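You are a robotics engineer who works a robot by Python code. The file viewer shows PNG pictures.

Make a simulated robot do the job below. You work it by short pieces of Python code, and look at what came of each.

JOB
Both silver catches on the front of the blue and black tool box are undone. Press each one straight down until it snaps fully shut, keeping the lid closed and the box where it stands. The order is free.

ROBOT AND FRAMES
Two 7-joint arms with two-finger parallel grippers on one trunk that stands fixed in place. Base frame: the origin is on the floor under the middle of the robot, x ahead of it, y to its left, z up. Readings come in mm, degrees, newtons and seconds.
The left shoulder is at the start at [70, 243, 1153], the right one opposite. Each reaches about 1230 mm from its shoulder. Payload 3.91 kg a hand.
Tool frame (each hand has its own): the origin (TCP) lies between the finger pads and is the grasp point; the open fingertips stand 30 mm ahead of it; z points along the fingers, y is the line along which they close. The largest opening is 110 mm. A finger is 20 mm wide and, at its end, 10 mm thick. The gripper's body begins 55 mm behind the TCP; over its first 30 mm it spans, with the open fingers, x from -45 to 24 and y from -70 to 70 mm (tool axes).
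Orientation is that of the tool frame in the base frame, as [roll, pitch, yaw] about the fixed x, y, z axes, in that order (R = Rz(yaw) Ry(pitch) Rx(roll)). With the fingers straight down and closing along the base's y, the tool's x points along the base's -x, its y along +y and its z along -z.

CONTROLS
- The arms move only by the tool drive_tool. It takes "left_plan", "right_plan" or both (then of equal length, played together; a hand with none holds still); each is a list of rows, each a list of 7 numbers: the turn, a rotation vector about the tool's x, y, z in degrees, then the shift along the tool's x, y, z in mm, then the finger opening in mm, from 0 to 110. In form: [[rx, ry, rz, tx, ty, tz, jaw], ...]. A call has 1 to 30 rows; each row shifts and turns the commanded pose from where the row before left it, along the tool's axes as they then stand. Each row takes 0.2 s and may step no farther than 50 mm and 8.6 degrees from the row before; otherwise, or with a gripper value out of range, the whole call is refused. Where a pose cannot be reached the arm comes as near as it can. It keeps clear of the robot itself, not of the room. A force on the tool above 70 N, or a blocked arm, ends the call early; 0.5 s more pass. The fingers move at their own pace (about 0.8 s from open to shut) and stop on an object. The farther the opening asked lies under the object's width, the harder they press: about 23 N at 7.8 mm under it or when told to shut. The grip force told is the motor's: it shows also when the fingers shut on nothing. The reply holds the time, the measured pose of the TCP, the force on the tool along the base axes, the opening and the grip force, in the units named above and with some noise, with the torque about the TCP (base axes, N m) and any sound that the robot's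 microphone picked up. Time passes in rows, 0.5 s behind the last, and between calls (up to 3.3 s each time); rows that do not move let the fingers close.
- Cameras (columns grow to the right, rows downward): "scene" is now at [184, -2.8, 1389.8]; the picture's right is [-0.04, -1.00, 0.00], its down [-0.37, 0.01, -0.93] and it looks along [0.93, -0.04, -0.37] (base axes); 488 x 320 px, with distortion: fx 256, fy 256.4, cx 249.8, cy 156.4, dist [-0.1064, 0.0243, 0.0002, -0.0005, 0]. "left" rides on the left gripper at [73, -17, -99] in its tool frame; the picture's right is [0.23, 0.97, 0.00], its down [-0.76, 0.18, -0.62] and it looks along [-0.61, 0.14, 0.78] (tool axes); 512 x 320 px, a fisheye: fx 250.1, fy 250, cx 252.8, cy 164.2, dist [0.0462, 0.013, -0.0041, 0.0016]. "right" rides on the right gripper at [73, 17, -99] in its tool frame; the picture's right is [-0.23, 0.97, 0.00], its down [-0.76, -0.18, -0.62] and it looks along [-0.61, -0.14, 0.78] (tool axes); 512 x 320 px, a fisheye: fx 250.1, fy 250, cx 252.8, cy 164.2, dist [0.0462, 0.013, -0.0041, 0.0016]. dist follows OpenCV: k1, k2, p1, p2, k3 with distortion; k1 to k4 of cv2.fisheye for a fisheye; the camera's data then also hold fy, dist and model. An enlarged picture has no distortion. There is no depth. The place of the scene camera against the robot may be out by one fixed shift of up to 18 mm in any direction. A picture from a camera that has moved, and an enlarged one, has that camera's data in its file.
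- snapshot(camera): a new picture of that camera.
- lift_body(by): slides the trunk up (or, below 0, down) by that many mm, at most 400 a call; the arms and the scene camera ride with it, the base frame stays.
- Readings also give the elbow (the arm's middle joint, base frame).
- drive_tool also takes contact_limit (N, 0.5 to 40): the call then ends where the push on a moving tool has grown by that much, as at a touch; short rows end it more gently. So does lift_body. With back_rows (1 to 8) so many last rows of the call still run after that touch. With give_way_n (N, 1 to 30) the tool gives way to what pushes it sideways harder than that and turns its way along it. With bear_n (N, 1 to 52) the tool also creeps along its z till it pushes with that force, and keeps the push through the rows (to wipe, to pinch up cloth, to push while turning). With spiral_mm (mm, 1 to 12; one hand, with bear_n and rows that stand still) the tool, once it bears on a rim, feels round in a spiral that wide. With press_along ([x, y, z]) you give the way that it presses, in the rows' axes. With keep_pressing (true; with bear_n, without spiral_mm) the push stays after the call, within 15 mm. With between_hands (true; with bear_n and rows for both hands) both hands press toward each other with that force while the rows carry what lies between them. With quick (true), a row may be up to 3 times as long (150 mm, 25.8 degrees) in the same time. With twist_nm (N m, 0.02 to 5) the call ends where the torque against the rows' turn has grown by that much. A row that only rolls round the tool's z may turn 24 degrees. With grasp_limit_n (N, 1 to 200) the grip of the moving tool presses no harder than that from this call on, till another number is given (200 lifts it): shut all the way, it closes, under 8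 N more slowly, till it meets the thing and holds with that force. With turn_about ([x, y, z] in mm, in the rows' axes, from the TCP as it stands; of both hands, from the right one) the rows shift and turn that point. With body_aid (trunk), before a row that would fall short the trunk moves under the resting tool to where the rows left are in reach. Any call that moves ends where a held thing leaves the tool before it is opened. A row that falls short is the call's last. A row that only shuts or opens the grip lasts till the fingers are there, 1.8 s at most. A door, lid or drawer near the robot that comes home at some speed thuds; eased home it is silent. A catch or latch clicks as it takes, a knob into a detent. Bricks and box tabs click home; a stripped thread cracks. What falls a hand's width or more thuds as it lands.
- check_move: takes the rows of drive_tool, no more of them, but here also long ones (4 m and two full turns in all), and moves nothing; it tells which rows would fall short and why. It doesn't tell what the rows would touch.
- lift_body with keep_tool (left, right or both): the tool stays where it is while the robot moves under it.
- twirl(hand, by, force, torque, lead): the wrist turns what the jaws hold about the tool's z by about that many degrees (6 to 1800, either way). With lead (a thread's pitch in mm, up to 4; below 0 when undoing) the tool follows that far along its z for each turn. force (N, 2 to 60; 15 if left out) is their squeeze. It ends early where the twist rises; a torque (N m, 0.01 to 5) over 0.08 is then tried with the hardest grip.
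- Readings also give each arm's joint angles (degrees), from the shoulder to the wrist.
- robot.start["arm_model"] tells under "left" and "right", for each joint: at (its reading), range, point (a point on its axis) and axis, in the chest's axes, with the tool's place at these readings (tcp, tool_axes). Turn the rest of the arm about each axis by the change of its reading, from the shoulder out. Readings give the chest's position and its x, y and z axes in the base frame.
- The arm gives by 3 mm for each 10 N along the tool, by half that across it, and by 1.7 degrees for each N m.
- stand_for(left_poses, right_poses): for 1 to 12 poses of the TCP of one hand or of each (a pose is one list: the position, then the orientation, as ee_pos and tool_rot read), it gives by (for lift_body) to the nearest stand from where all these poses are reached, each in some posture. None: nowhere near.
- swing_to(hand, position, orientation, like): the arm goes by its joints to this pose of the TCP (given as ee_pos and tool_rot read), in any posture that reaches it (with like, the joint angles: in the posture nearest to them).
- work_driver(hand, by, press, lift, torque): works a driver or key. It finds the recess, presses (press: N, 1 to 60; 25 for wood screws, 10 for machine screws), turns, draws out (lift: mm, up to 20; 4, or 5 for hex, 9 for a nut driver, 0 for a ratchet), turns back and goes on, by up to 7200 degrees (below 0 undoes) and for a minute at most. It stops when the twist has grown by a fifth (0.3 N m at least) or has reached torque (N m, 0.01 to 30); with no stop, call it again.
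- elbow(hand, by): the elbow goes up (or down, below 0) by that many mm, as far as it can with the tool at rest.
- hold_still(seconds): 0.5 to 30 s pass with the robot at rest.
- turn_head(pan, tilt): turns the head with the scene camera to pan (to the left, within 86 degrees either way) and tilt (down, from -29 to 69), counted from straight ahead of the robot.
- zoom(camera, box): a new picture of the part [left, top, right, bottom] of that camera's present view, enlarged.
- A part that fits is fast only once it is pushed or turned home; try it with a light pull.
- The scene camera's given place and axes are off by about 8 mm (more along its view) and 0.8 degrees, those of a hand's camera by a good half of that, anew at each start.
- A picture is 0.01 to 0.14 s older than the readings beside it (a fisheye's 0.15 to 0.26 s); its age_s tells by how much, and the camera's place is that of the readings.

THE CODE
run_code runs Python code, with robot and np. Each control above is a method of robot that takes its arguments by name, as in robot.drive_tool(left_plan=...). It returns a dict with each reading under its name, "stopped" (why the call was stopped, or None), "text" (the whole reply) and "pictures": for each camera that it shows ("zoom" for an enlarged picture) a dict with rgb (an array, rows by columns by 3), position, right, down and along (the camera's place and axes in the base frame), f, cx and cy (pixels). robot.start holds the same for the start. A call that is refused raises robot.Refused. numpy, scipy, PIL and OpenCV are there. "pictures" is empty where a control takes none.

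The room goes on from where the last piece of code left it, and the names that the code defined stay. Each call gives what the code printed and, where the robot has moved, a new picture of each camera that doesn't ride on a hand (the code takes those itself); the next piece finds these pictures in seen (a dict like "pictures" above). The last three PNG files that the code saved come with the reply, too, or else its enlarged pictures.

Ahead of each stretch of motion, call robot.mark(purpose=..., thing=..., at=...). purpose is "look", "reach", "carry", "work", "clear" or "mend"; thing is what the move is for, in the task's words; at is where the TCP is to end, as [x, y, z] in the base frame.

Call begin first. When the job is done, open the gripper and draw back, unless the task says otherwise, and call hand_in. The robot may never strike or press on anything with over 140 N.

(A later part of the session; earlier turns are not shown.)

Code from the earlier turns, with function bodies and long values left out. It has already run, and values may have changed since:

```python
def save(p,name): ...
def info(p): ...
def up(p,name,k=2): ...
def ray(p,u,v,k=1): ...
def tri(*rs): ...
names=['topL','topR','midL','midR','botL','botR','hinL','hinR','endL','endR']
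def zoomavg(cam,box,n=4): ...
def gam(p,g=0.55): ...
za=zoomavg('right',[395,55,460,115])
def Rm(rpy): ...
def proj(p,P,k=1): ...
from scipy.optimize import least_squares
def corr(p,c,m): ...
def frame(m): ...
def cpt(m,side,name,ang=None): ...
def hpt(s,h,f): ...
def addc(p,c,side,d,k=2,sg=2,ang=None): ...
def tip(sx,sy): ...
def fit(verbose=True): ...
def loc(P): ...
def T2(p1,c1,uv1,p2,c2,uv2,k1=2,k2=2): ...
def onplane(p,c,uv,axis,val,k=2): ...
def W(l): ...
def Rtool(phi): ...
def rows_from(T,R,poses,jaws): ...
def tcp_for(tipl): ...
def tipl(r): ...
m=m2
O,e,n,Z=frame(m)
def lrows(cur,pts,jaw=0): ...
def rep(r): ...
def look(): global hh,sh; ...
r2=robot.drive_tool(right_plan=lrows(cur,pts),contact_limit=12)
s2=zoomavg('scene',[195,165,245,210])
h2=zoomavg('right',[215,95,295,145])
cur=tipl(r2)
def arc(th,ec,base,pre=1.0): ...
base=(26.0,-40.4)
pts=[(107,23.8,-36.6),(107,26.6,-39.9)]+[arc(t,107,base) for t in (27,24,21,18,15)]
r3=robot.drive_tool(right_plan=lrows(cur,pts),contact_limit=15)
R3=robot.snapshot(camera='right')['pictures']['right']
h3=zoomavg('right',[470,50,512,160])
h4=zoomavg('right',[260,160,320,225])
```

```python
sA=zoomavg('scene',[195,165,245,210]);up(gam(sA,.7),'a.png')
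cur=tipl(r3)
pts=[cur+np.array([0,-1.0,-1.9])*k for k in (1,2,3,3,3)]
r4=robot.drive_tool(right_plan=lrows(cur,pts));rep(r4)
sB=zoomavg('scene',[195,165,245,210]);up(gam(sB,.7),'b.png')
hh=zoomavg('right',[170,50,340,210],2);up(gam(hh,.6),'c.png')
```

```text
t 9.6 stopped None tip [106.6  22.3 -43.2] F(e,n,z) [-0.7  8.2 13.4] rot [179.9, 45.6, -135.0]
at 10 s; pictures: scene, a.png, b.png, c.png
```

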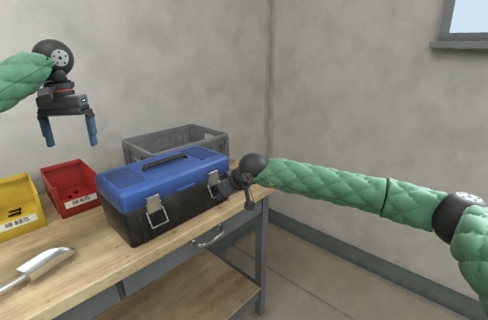

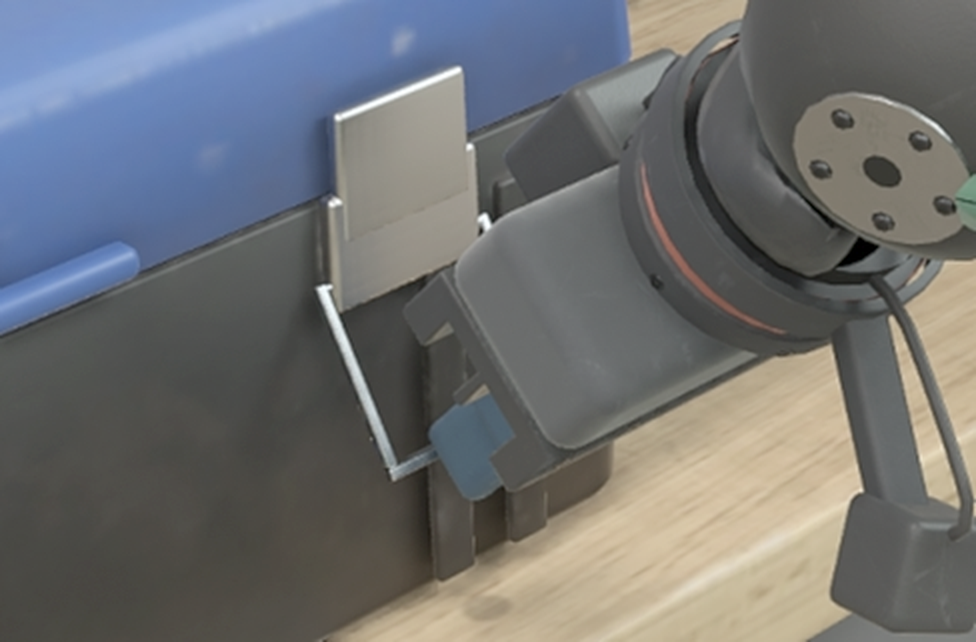

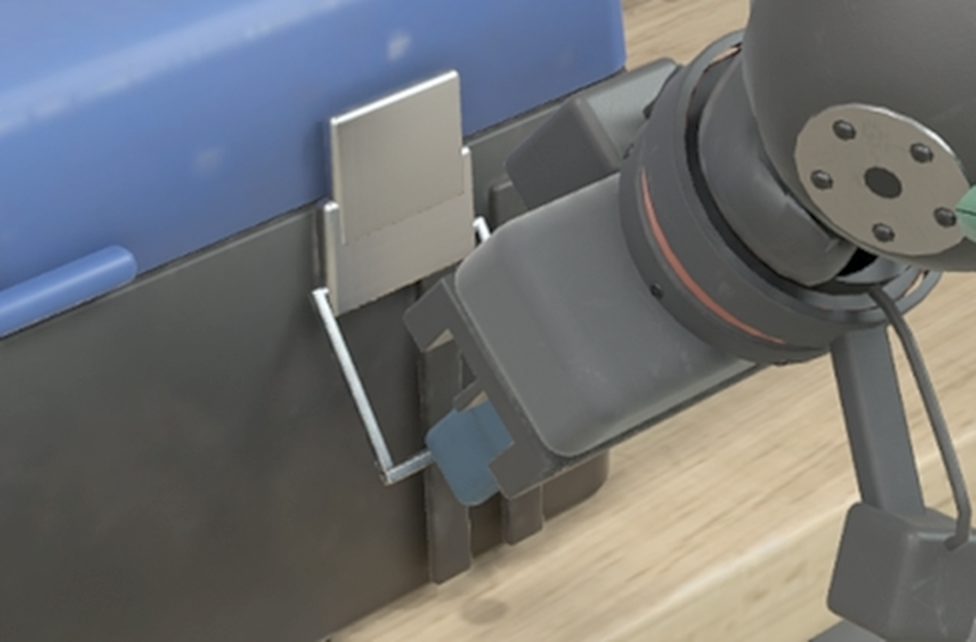

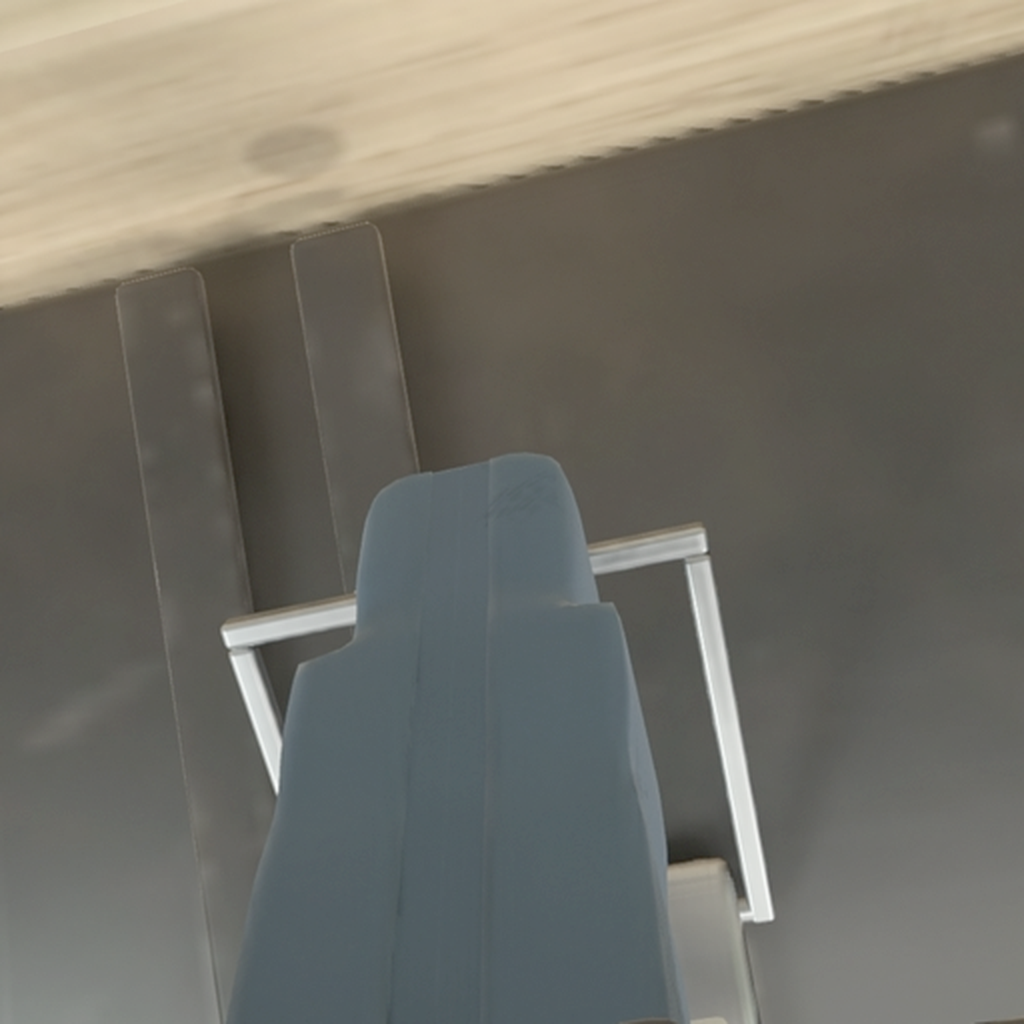

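```python
cur=tipl(r4)
pts=[cur+np.array([0,-0.7,-2.2])*k for k in (1,2,3,3,3)]
r5=robot.drive_tool(right_plan=lrows(cur,pts));rep(r5)
sC=zoomavg('scene',[195,165,245,210]);up(gam(sC,.7),'a.png');look()
```

```text
t 10.6 stopped None tip [106.8  21.3 -43.4] F(e,n,z) [ 0.1 10.  28.6] rot [180.0, 46.4, -135.2]
at 11 s; pictures: scene, a.png, b.png, c.png
```

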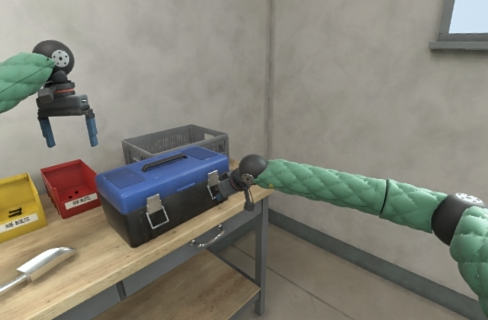

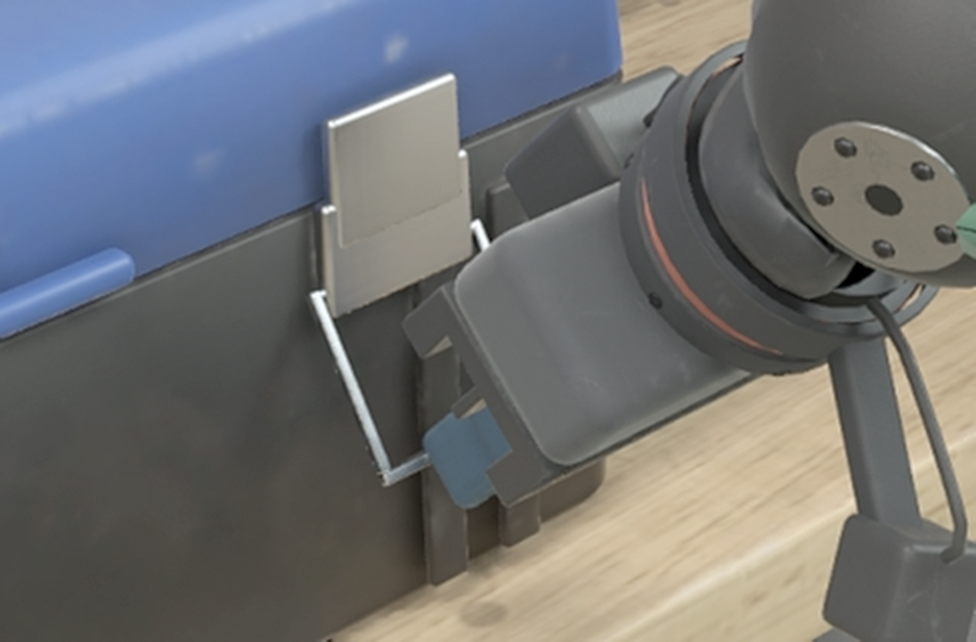

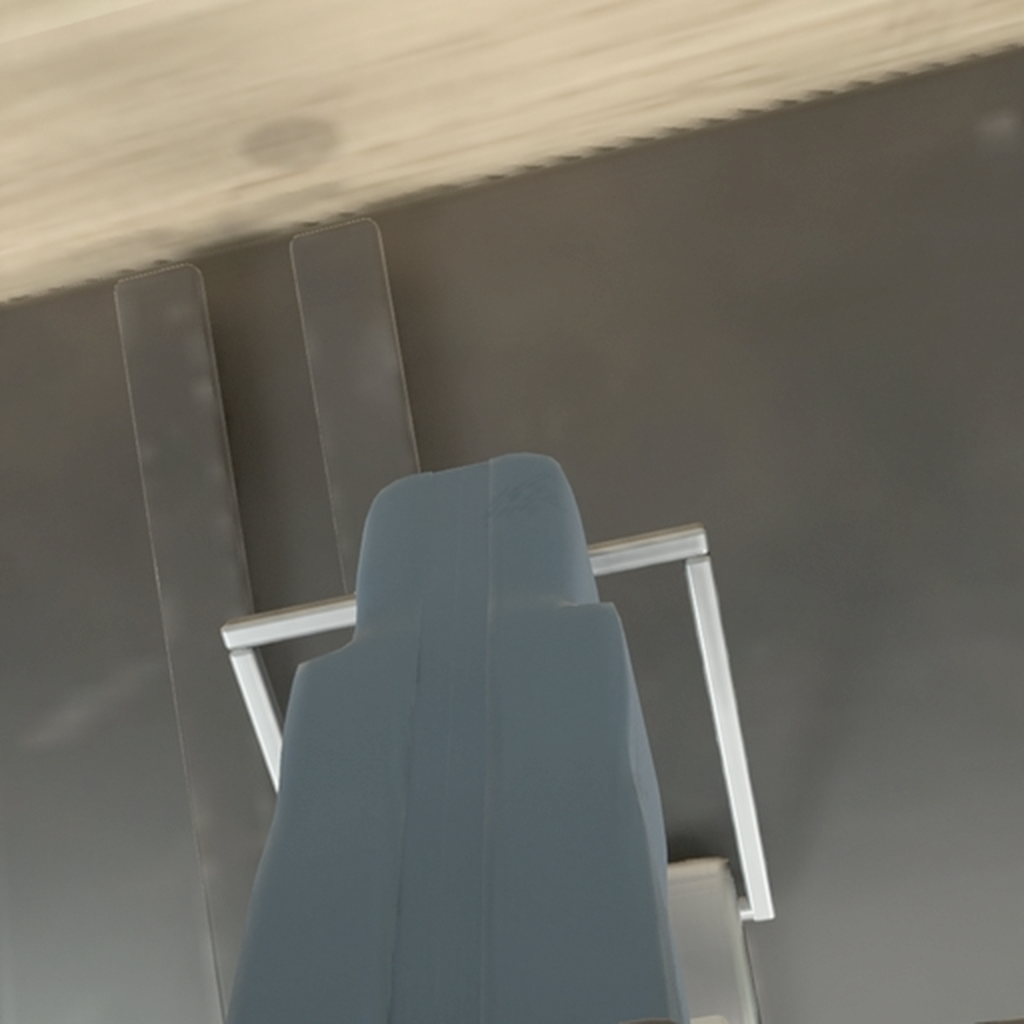

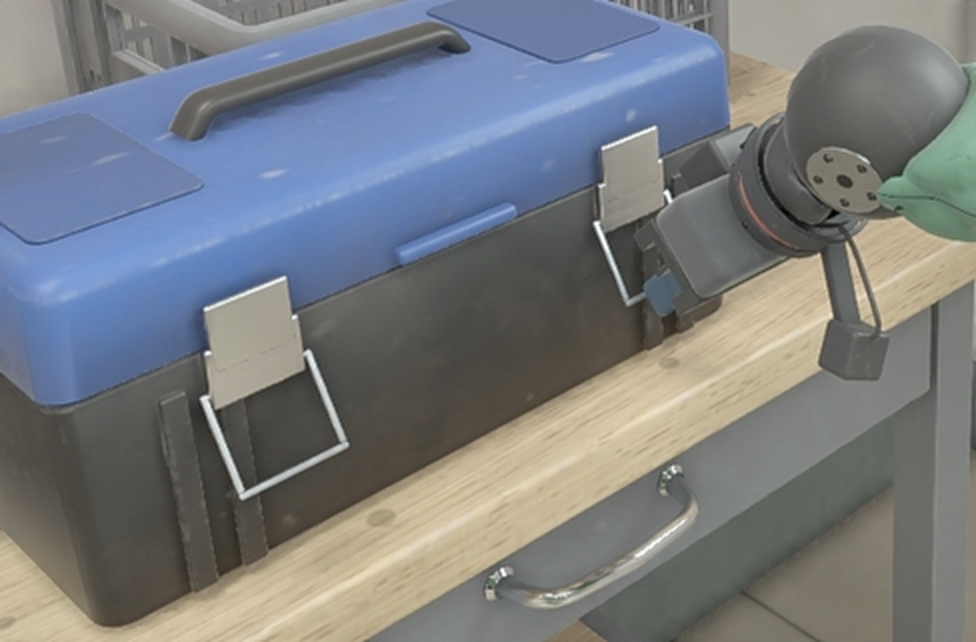

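```python
def pose(tl,phi): 
    R=Rtool(phi);return W(tl)-30*R[:,2],R
cmd=(np.array([106.2,17.3,-55.2]),45)
def plan(cmd,path,jaw=0):
    T,R=pose(*cmd);return rows_from(T,R,[pose(*p) for p in path],[jaw]*len(path))
path=[((106.5,22,-44),45),((107,26,-28),42),((108,27,-5),36),((109.5,25,20),29),((111,19,42),22),((112,12,55),17),((112,8,59),15)]
rows=plan(cmd,path)
print(robot.check_move(right_plan=rows)['text'])
robot.mark(purpose='reach',thing='right silver catch of the tool box',at=[float(v) for v in pose(*path[-1])[0]])
r6=robot.drive_tool(right_plan=rows);rep(r6);cmd=path[-1];print(r6['right_joint angles'])
h6=zoomavg('right',[170,20,330,170]);up(gam(h6,.6),'a.png')
h7=zoomavg('right',[205,70,295,140]);up(gam(h7,.7),'b.png')
s6=zoomavg('scene',[190,150,260,210]);up(gam(s6,.7),'c.png')
```

```text
every row is in reach
t 12.5 stopped None tip [111.4  10.5  58.1] F(e,n,z) [-0.5  0.2 -0.1] rot [180.0, 14.8, -134.8]
[96.0, 17.4, -85.0, 74.7, -89.9, 82.9, -167.5]
at 12 s; pictures: scene, a.png, b.png, c.png
```

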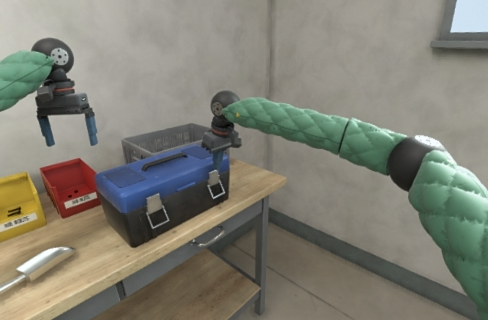

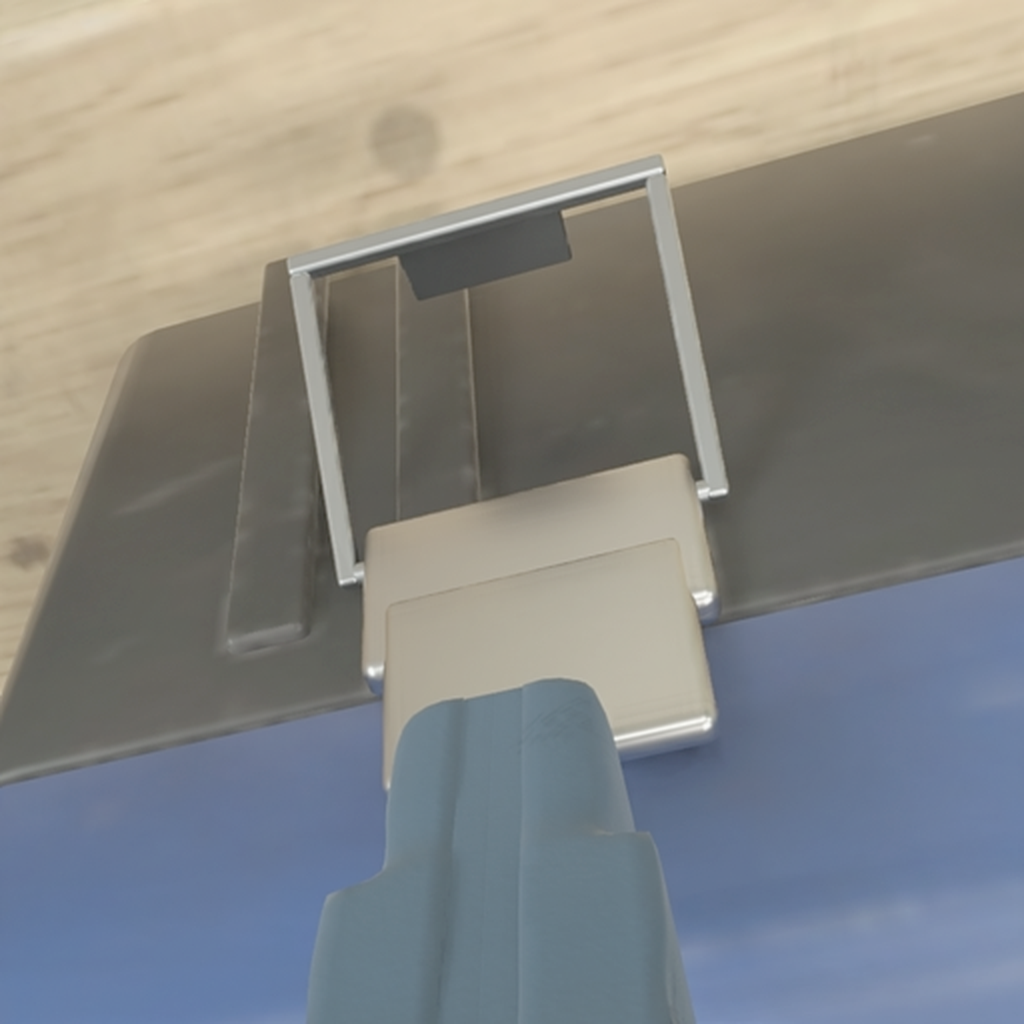

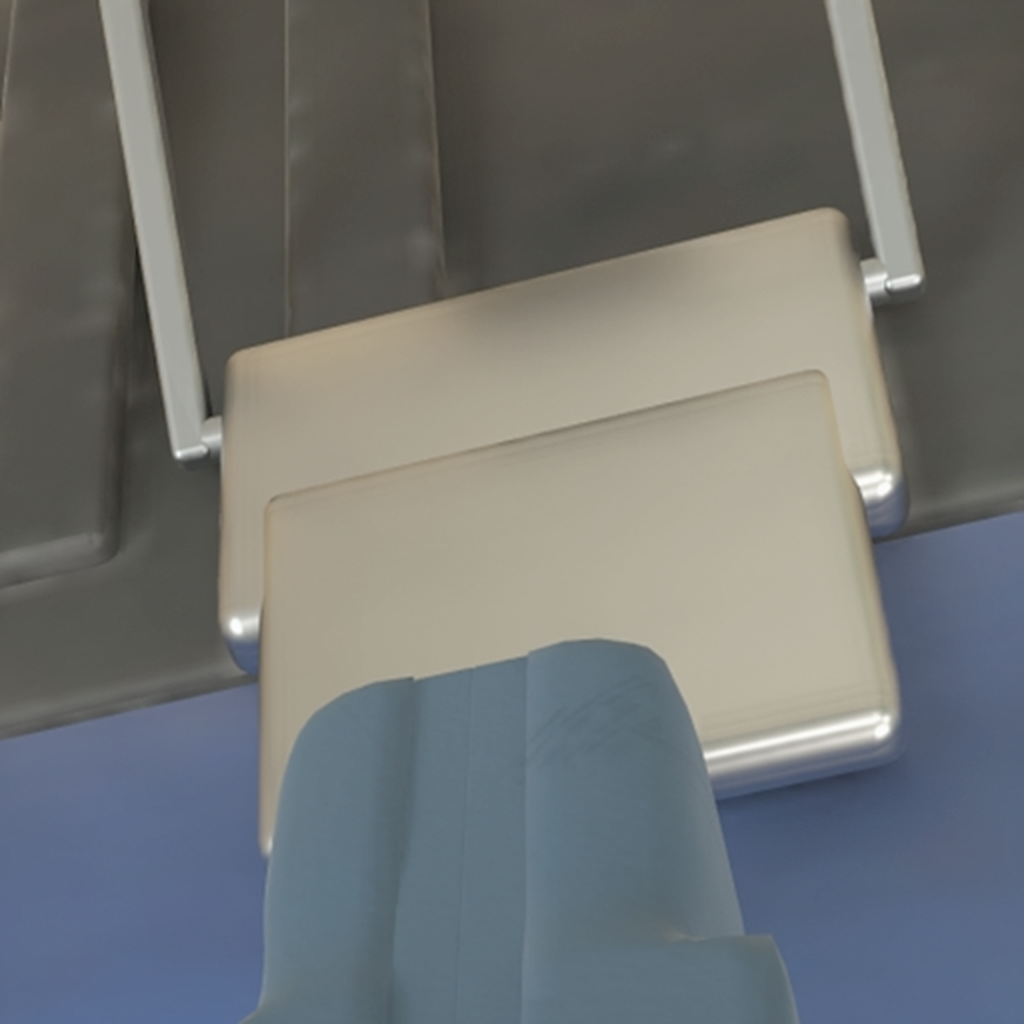

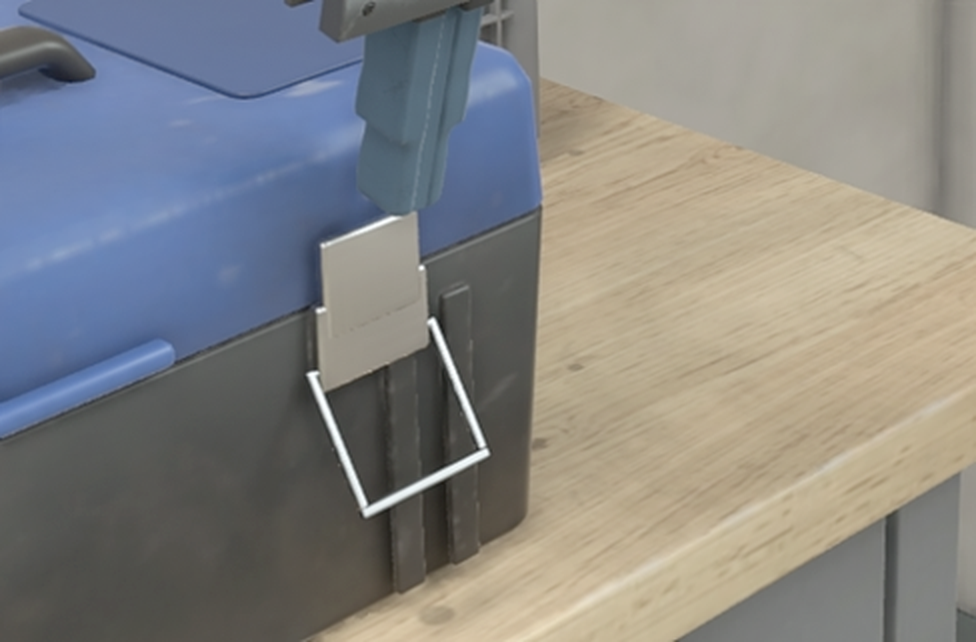

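```python
def shiftfit(lst,side):
    def res(x):
        r=[]
        for p,c,d,sg in lst:
            for nm,uv in d.items(): r+=list((proj(corr(p,c,m),cpt(m,side,nm)+e*x[0]+n*x[1]+Z*x[2],2)-uv)/sg)
        return r
    s=least_squares(res,[0,0,0]);return s.x,np.abs(s.fun).max()
print(shiftfit([(h6,'r',dict(endL=(661,166),endR=(290,267),hinL=(717,488),hinR=(348,578),botL=(687,453),botR=(368,529),midL=(708,598),midR=(372,672),topL=(711,722)),3)],'R'))
print(shiftfit([(s6,'s',dict(endL=(364,514),endR=(487,452),hinL=(311,374),hinR=(432,320),botL=(324,391),topL=(323,243)),2)],'R'))
T=np.array(r6['right_ee_pos']);R=Rm(r6['right_tool_rot']);print(R.T@(h6['position']-T))
for q in [(10,8,30),(-10,8,30)]: print(q,proj(corr(s6,'s',m),T+R@np.array(q),2))
print('back edge',onplane(h7,'r',(800,781),2,42.8),'front',onplane(h7,'r',(800,733),2,42.3))
```

```text
(array([ 1.9, -3.9, -0.1]), np.float64(1.115499553925929))
(array([-0.1, -3.1,  1.2]), np.float64(0.6423042429829593))
[ 71.7  14.6 -98.2]
(10, 8, 30) [395.9 221. ]
(-10, 8, 30) [353.8 188.7]
back edge [101.   -7.3  42.8] front [100.4  -3.8  42.3]
at 12 s; pictures: none, as the robot has not moved
```

```python
path=[((113,2.5,55),15),((113,0,50),15),((113,0,45),15),((113,0,40),15),((113,0,35),15),((113,0,30),15),((113,0,25),15),((113,0,20),15)]
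robot.mark(purpose='work',thing='right silver catch of the tool box',at=[float(v) for v in pose((113,2,30),15)[0]])
r7=robot.drive_tool(right_plan=plan(cmd,path),contact_limit=25);rep(r7)
h8=zoomavg('right',[170,20,330,170]);up(gam(h8,.6),'a.png')
s8=zoomavg('scene',[190,150,260,210]);up(gam(s8,.7),'c.png')
```

```text
t 14.5 stopped stopped in row 7 (right hand): the force on the tool changed by as much as was asked; the commanded pose now lies on the row's line, as far along as the tool got tip [113.1   0.5  43.2] F(e,n,z) [ 0.5 -1.9  3.7] rot [180.0, 15.5, -134.7]
   stopped in row 7 (right hand): the force on the tool changed by as much as was asked; the commanded pose now lies on the row's line, as far along as the tool got
at 15 s; pictures: scene, a.png, c.png
```

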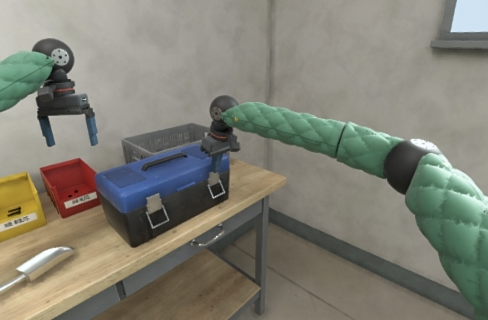

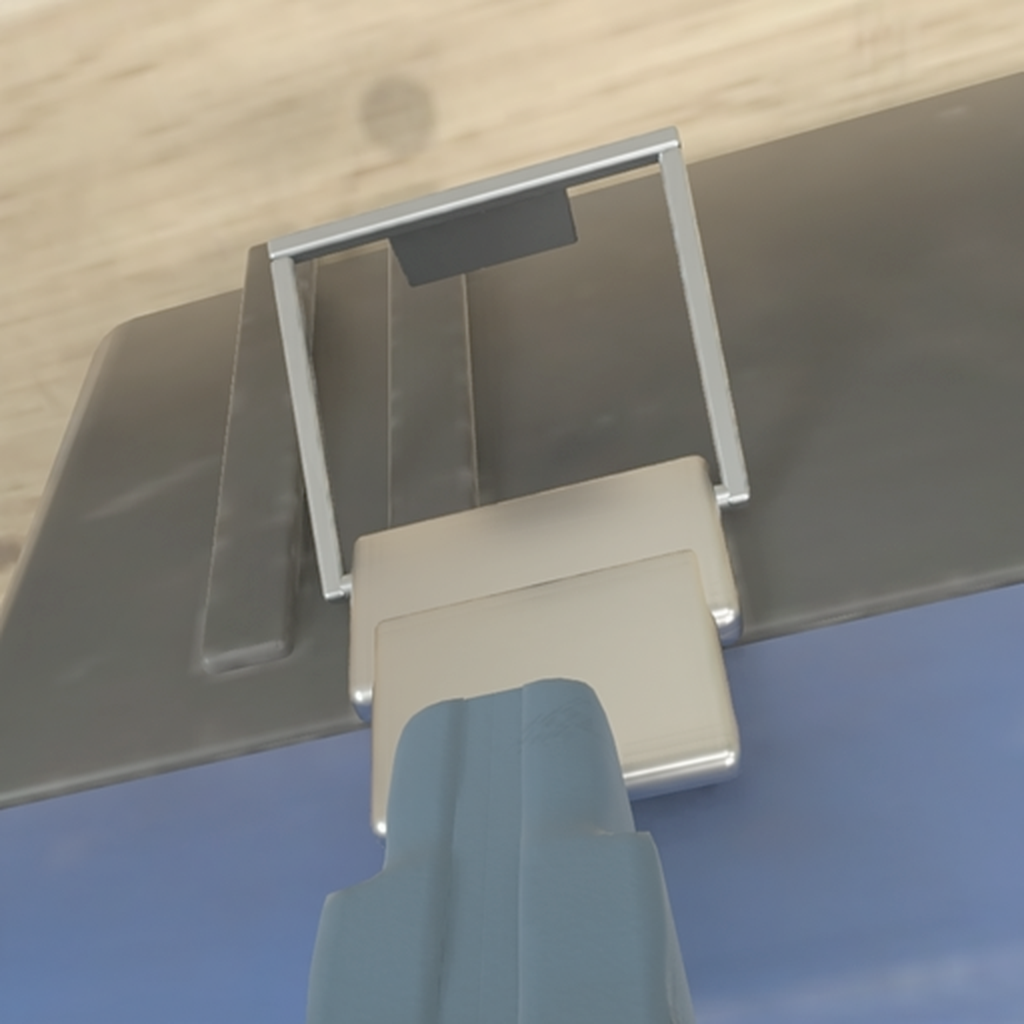

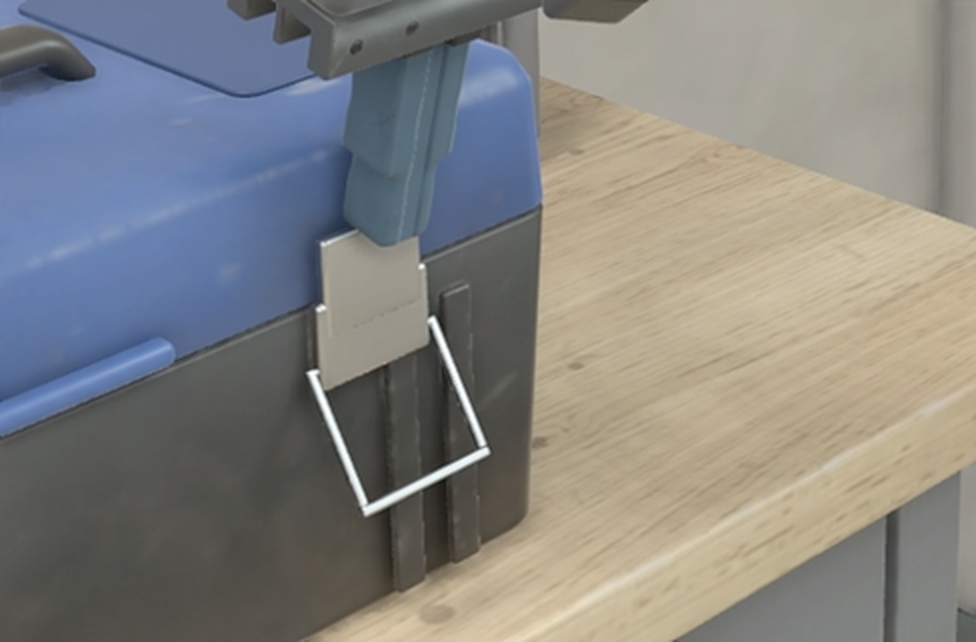

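```python
cmd=((113,0,42.5),15)
pts=[(113,6,47),(113,20,49),(113,36,40),(112.5,47,20),(112.5,52,-5),(112,51,-30),(112,44,-49),(112,32,-58),(112,19,-59),(112,11,-58.5)]
phis=[18,25,33,41,49,57,65,73,78,80]
path=list(zip(pts,phis));rows=plan(cmd,path,44);rows[0][6]=0
HN=-5.3
def lift_tip(th,ec,hn,r=38):
    t=np.radians(th)
    if th<=100: return (ec,hn-7.6+47*np.sin(t),-13.4-47*np.cos(t))
    return (ec,hn+r*np.sin(t)-1.5*np.cos(t)+1.74,-r*np.cos(t)-1.5*np.sin(t)-9.85)
ext=[(lift_tip(t,112,HN),80) for t in range(30,181,15)]
print(np.array([p[0] for p in ext]))
ck=robot.check_move(right_plan=plan(cmd,path+ext,44))['text'];print(ck)
if ck.startswith('every row'):
    robot.mark(purpose='reach',thing='wire loop of the right silver catch',at=[float(v) for v in pose(*path[-1])[0]])
    r8=robot.drive_tool(right_plan=rows);rep(r8);cmd=path[-1];print(r8['right_joint angles'],r8['right_gripper_width'])
    look()
```

```text
[[112.   10.6 -54.1]
 [112.   20.3 -46.6]
 [112.   27.8 -36.9]
 [112.   32.5 -25.6]
 [112.   34.1 -13.4]
 [112.   33.5  -1.5]
 [112.   30.1   7.9]
 [112.   24.4  16. ]
 [112.   16.7  22.3]
 [112.    7.7  26.5]
 [112.   -2.1  28.1]]
every row is in reach
t 17.0 stopped None tip [113.3  12.1 -58.1] F(e,n,z) [0.5 0.8 0.1] rot [179.2, 79.8, -136.0]
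[61.1, 31.4, -68.3, 97.5, -153.5, 23.1, -140.1] 44.1
at 17 s; pictures: scene, b.png, c.png
```

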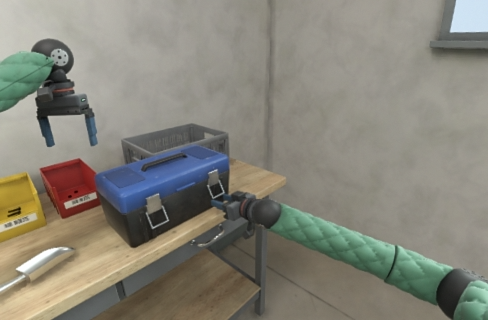

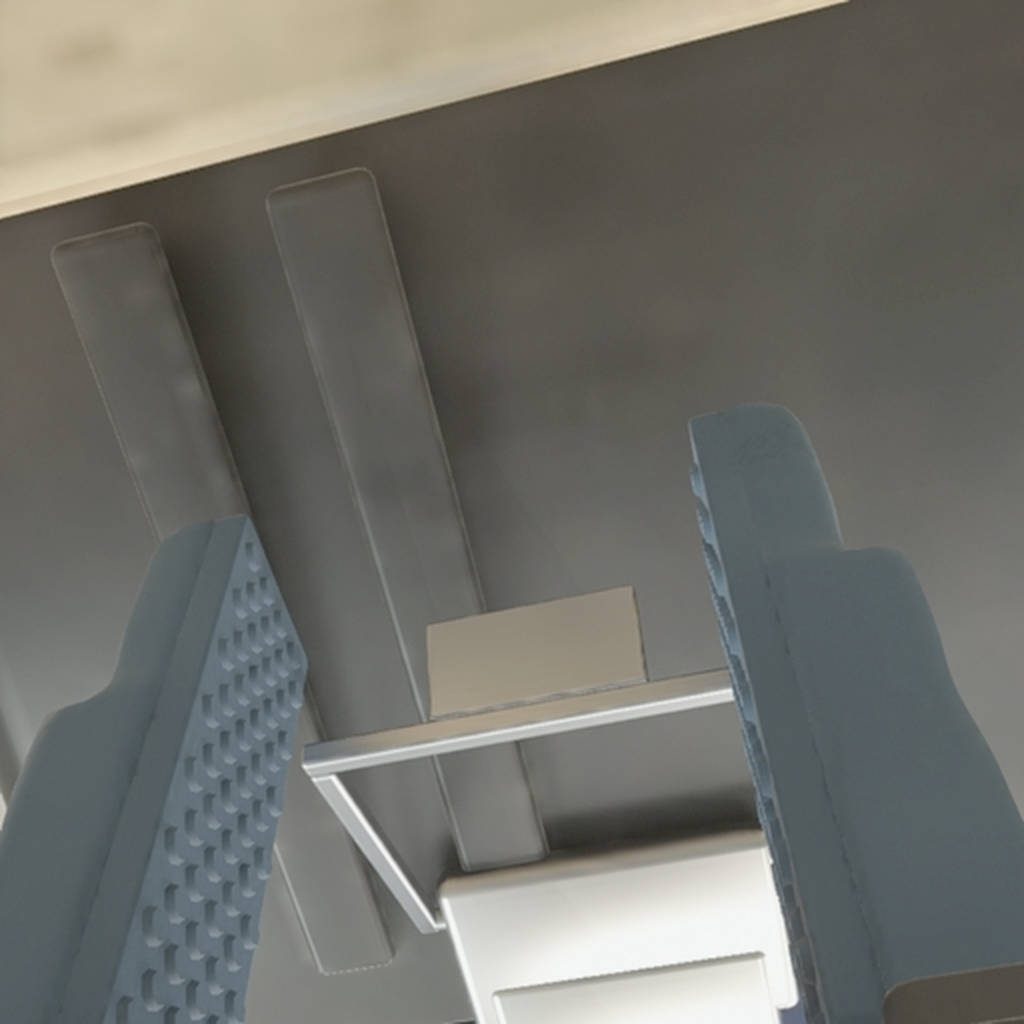

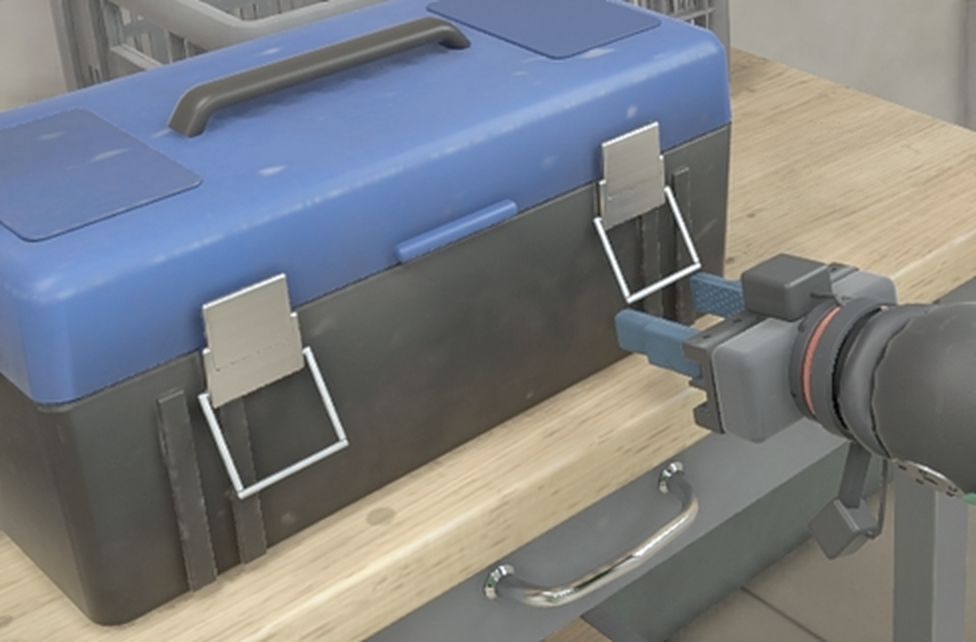

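```python
print(shiftfit([(hh,'r',dict(endR=(307,764),hinR=(430,924),botR=(440,886),botL=(763,836),midL=(797,1000)),4)],'R'))
T=np.array(r8['right_ee_pos']);R=Rm(r8['right_tool_rot']);print(R.T@(hh['position']-T))
path=[(lift_tip(t,111.5,HN-0.5),80) for t in (30,37,45,55,65,77,90)]
robot.mark(purpose='work',thing='wire loop of the right silver catch',at=[float(v) for v in pose(*path[-1])[0]])
r9=robot.drive_tool(right_plan=plan(cmd,path,44),contact_limit=6);rep(r9)
cmd=path[-1] if not r9['stopped'] else (tipl(r9),80)
look()
```

```text
(array([ 1.7, -3.9,  0.7]), np.float64(1.1974192377636825))
[ 73.8  15.6 -99.6]
t 19.5 stopped None tip [112.   34.8 -12.3] F(e,n,z) [ 0.3  0.7 -0.2] rot [179.3, 79.8, -135.8]
at 20 s; pictures: scene, b.png, c.png
```

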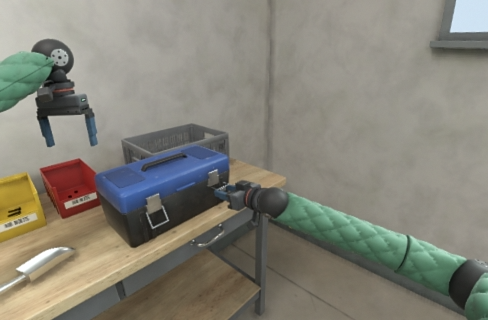

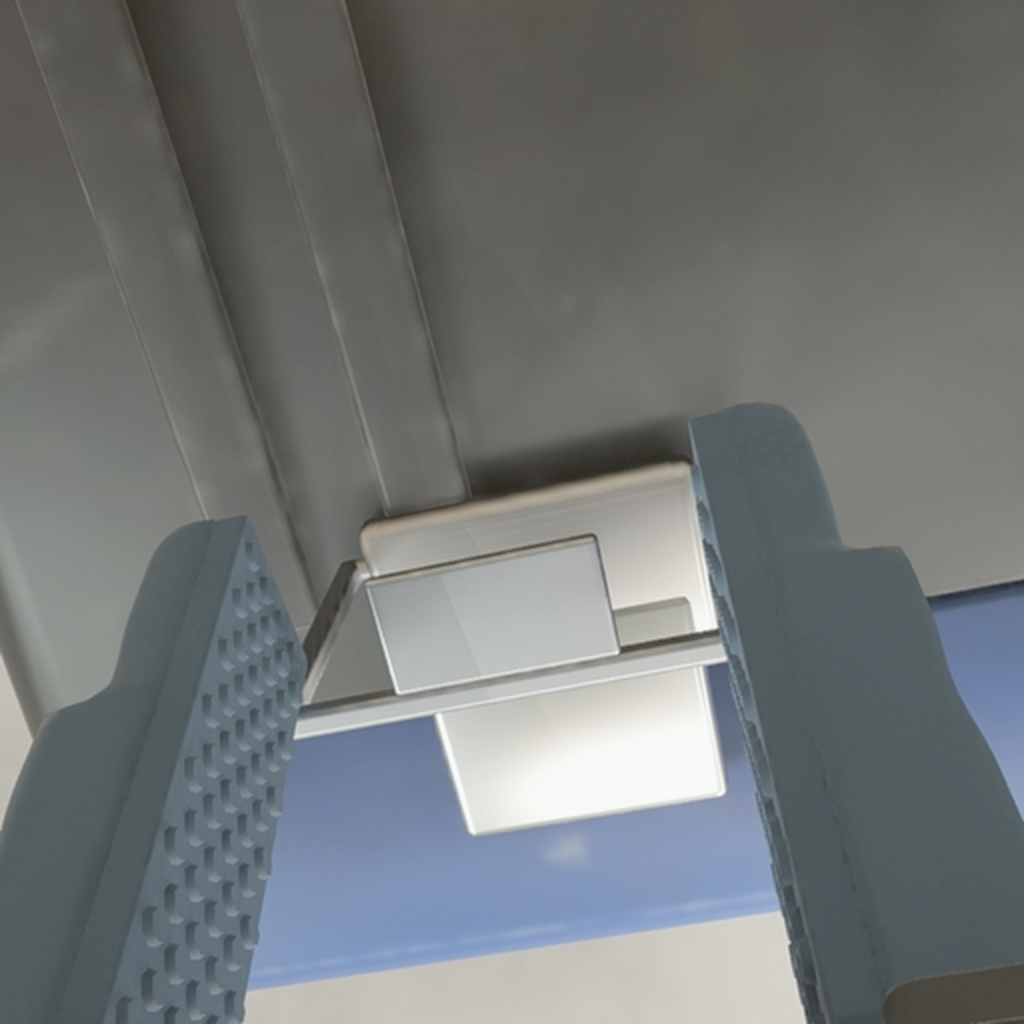

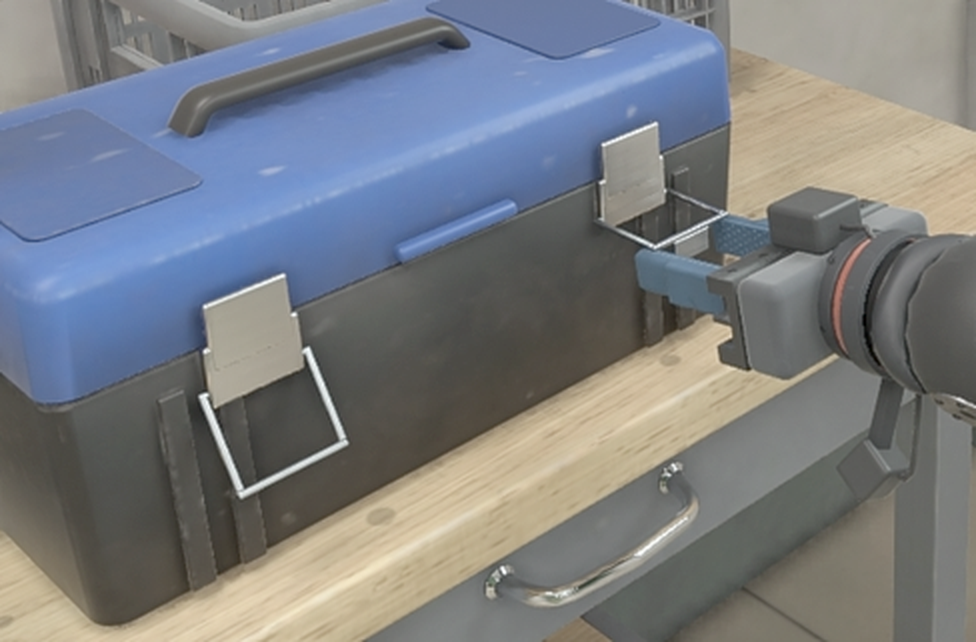

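```python
path=[(lift_tip(t,111.5,HN-1,39),80) for t in (100,112,125,138,150,160,168,174,180)]
robot.mark(purpose='work',thing='wire loop of the right silver catch',at=[float(v) for v in pose(*path[-1])[0]])
r10=robot.drive_tool(right_plan=plan(cmd,path,44),contact_limit=7);rep(r10)
cmd=path[-1] if not r10['stopped'] else (tipl(r10),80)
look()
s10=zoomavg('scene',[190,150,260,210]);up(gam(s10,.7),'a.png')
```

```text
t 22.6 stopped None tip [111.7  -2.3  29.2] F(e,n,z) [0.1 0.4 0.4] rot [179.3, 79.9, -135.9]
   heard: click
at 23 s; pictures: scene, b.png, c.png, a.png
```

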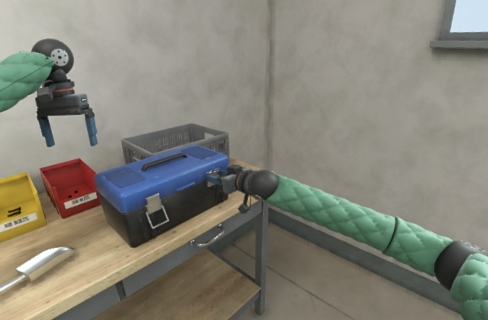

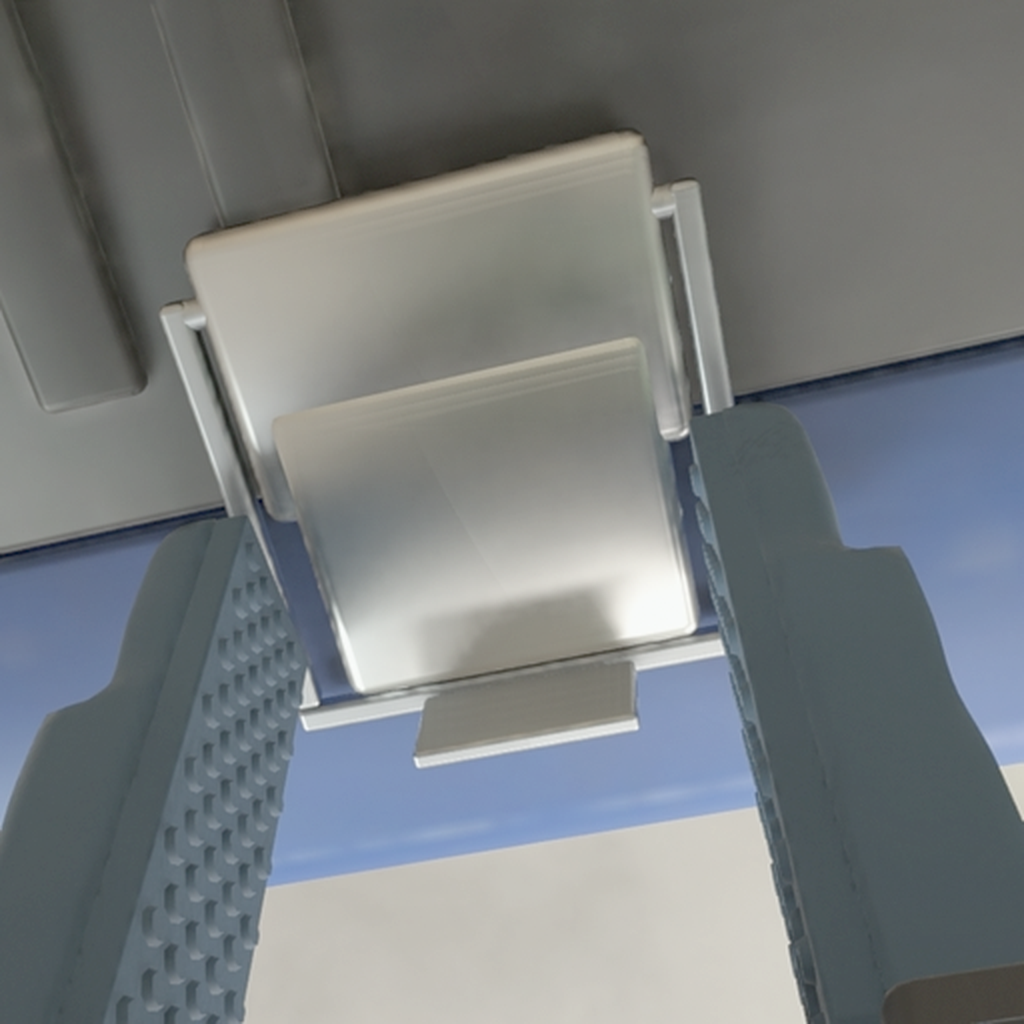

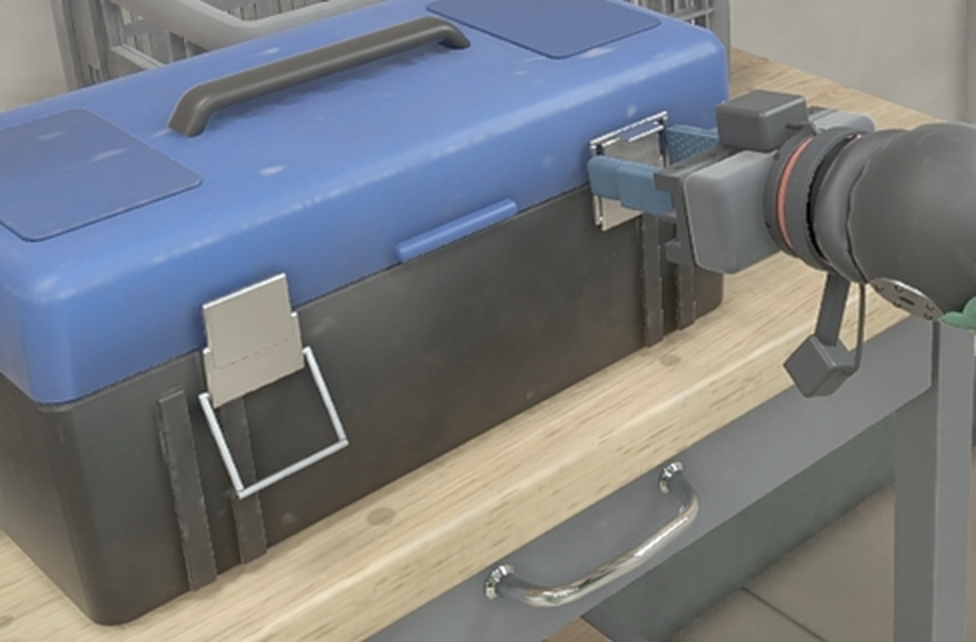

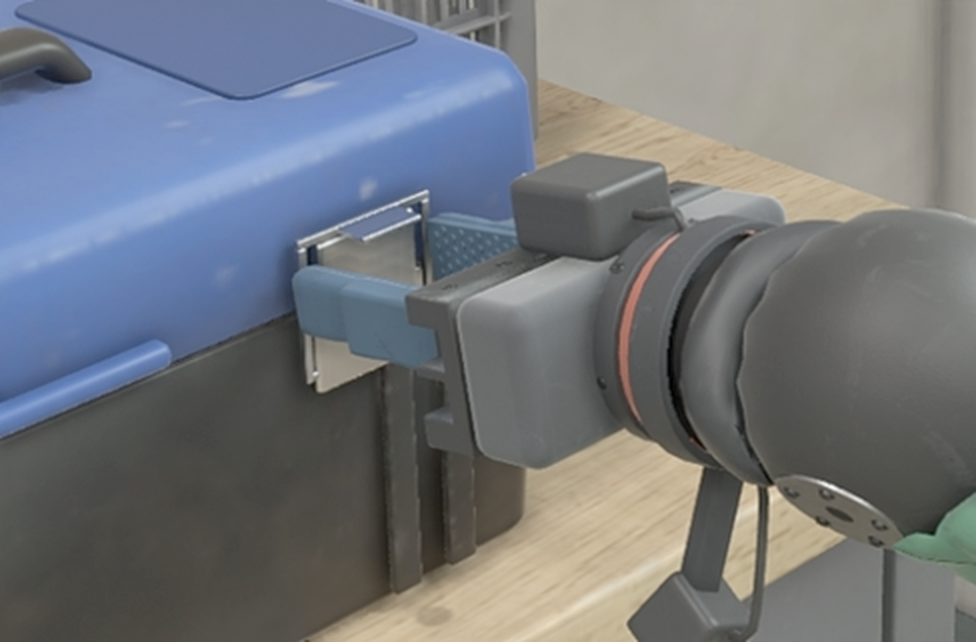

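```python
print(shiftfit([(hh,'r',dict(hinL=(686,195),hinR=(175,318),botL=(640,132),botR=(185,243),midL=(690,436),topL=(698,631),topR=(357,694)),4)],'R'))
sl=zoomavg('scene',[135,190,180,232]);up(gam(sl,.8),'a.png')
for nm in names: print(nm,proj(corr(sl,'s',m),cpt(m,'L',nm),2))
```

```text
(array([ 1. , -1.9, -0.8]), np.float64(1.4061011742432754))
topL [325.6 137.6]
topR [514.8  62.1]
midL [328.1 241. ]
midR [540.3 152. ]
botL [347.7 375.6]
botR [562.3 279.6]
hinL [319.9 349.3]
hinR [570.9 238.9]
endL [407.  585.2]
endR [661.5 459.5]
at 23 s; pictures: a.png
```

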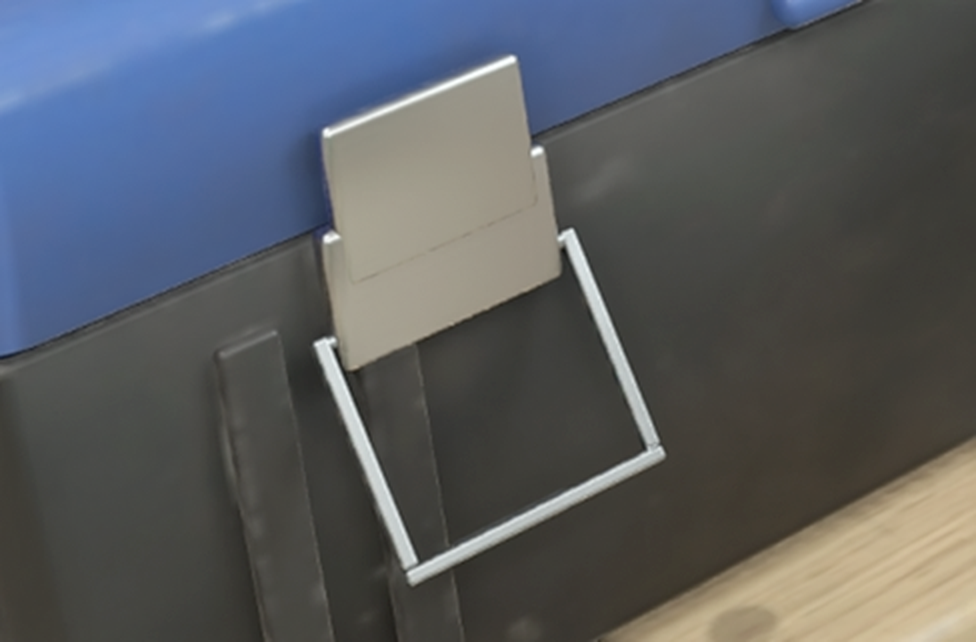

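```python
sh_,_=shiftfit([(hh,'r',dict(hinL=(686,195),hinR=(175,318),botL=(640,132),botR=(185,243),midL=(690,436),topL=(698,631),topR=(357,694)),4)],'R')
for ang in (170,175,180,183):
    mm=dict(m);mm['aR']=ang
    print(ang,proj(corr(hh,'r',m),cpt(mm,'R','endR')+e*sh_[0]+n*sh_[1]+Z*sh_[2],2),proj(corr(s10,'s',m),cpt(mm,'R','endL'),2)-proj(corr(s10,'s',m),cpt(mm,'R','hinL'),2))
EL=-112.2;HL=-2.2
pts=[(111,8,29),(106,28,27),(88,46,20),(55,56,8),(12,60,-8),(-33,60,-26),(-73,56,-42),(-100,48,-54),(-111,36,-59),(EL,23,-59),(EL,14,-58.5)]
path=[(p,80) for p in pts];ext=[(lift_tip(t,EL,HL),80) for t in range(30,181,15)]
print(robot.check_move(right_plan=plan(cmd,path+ext,44))['text'])
s11=zoomavg('scene',[200,160,232,192]);up(gam(s11,.8),'a.png')
```

```text
170 [293.9 760.8] [   6.5 -125.5]
175 [301.9 746.4] [  -2.1 -130.9]
180 [308.5 729.9] [ -10.7 -135.1]
183 [312.  719.1] [ -15.7 -137.2]
every row is in reach
at 23 s; pictures: scene, a.png
```

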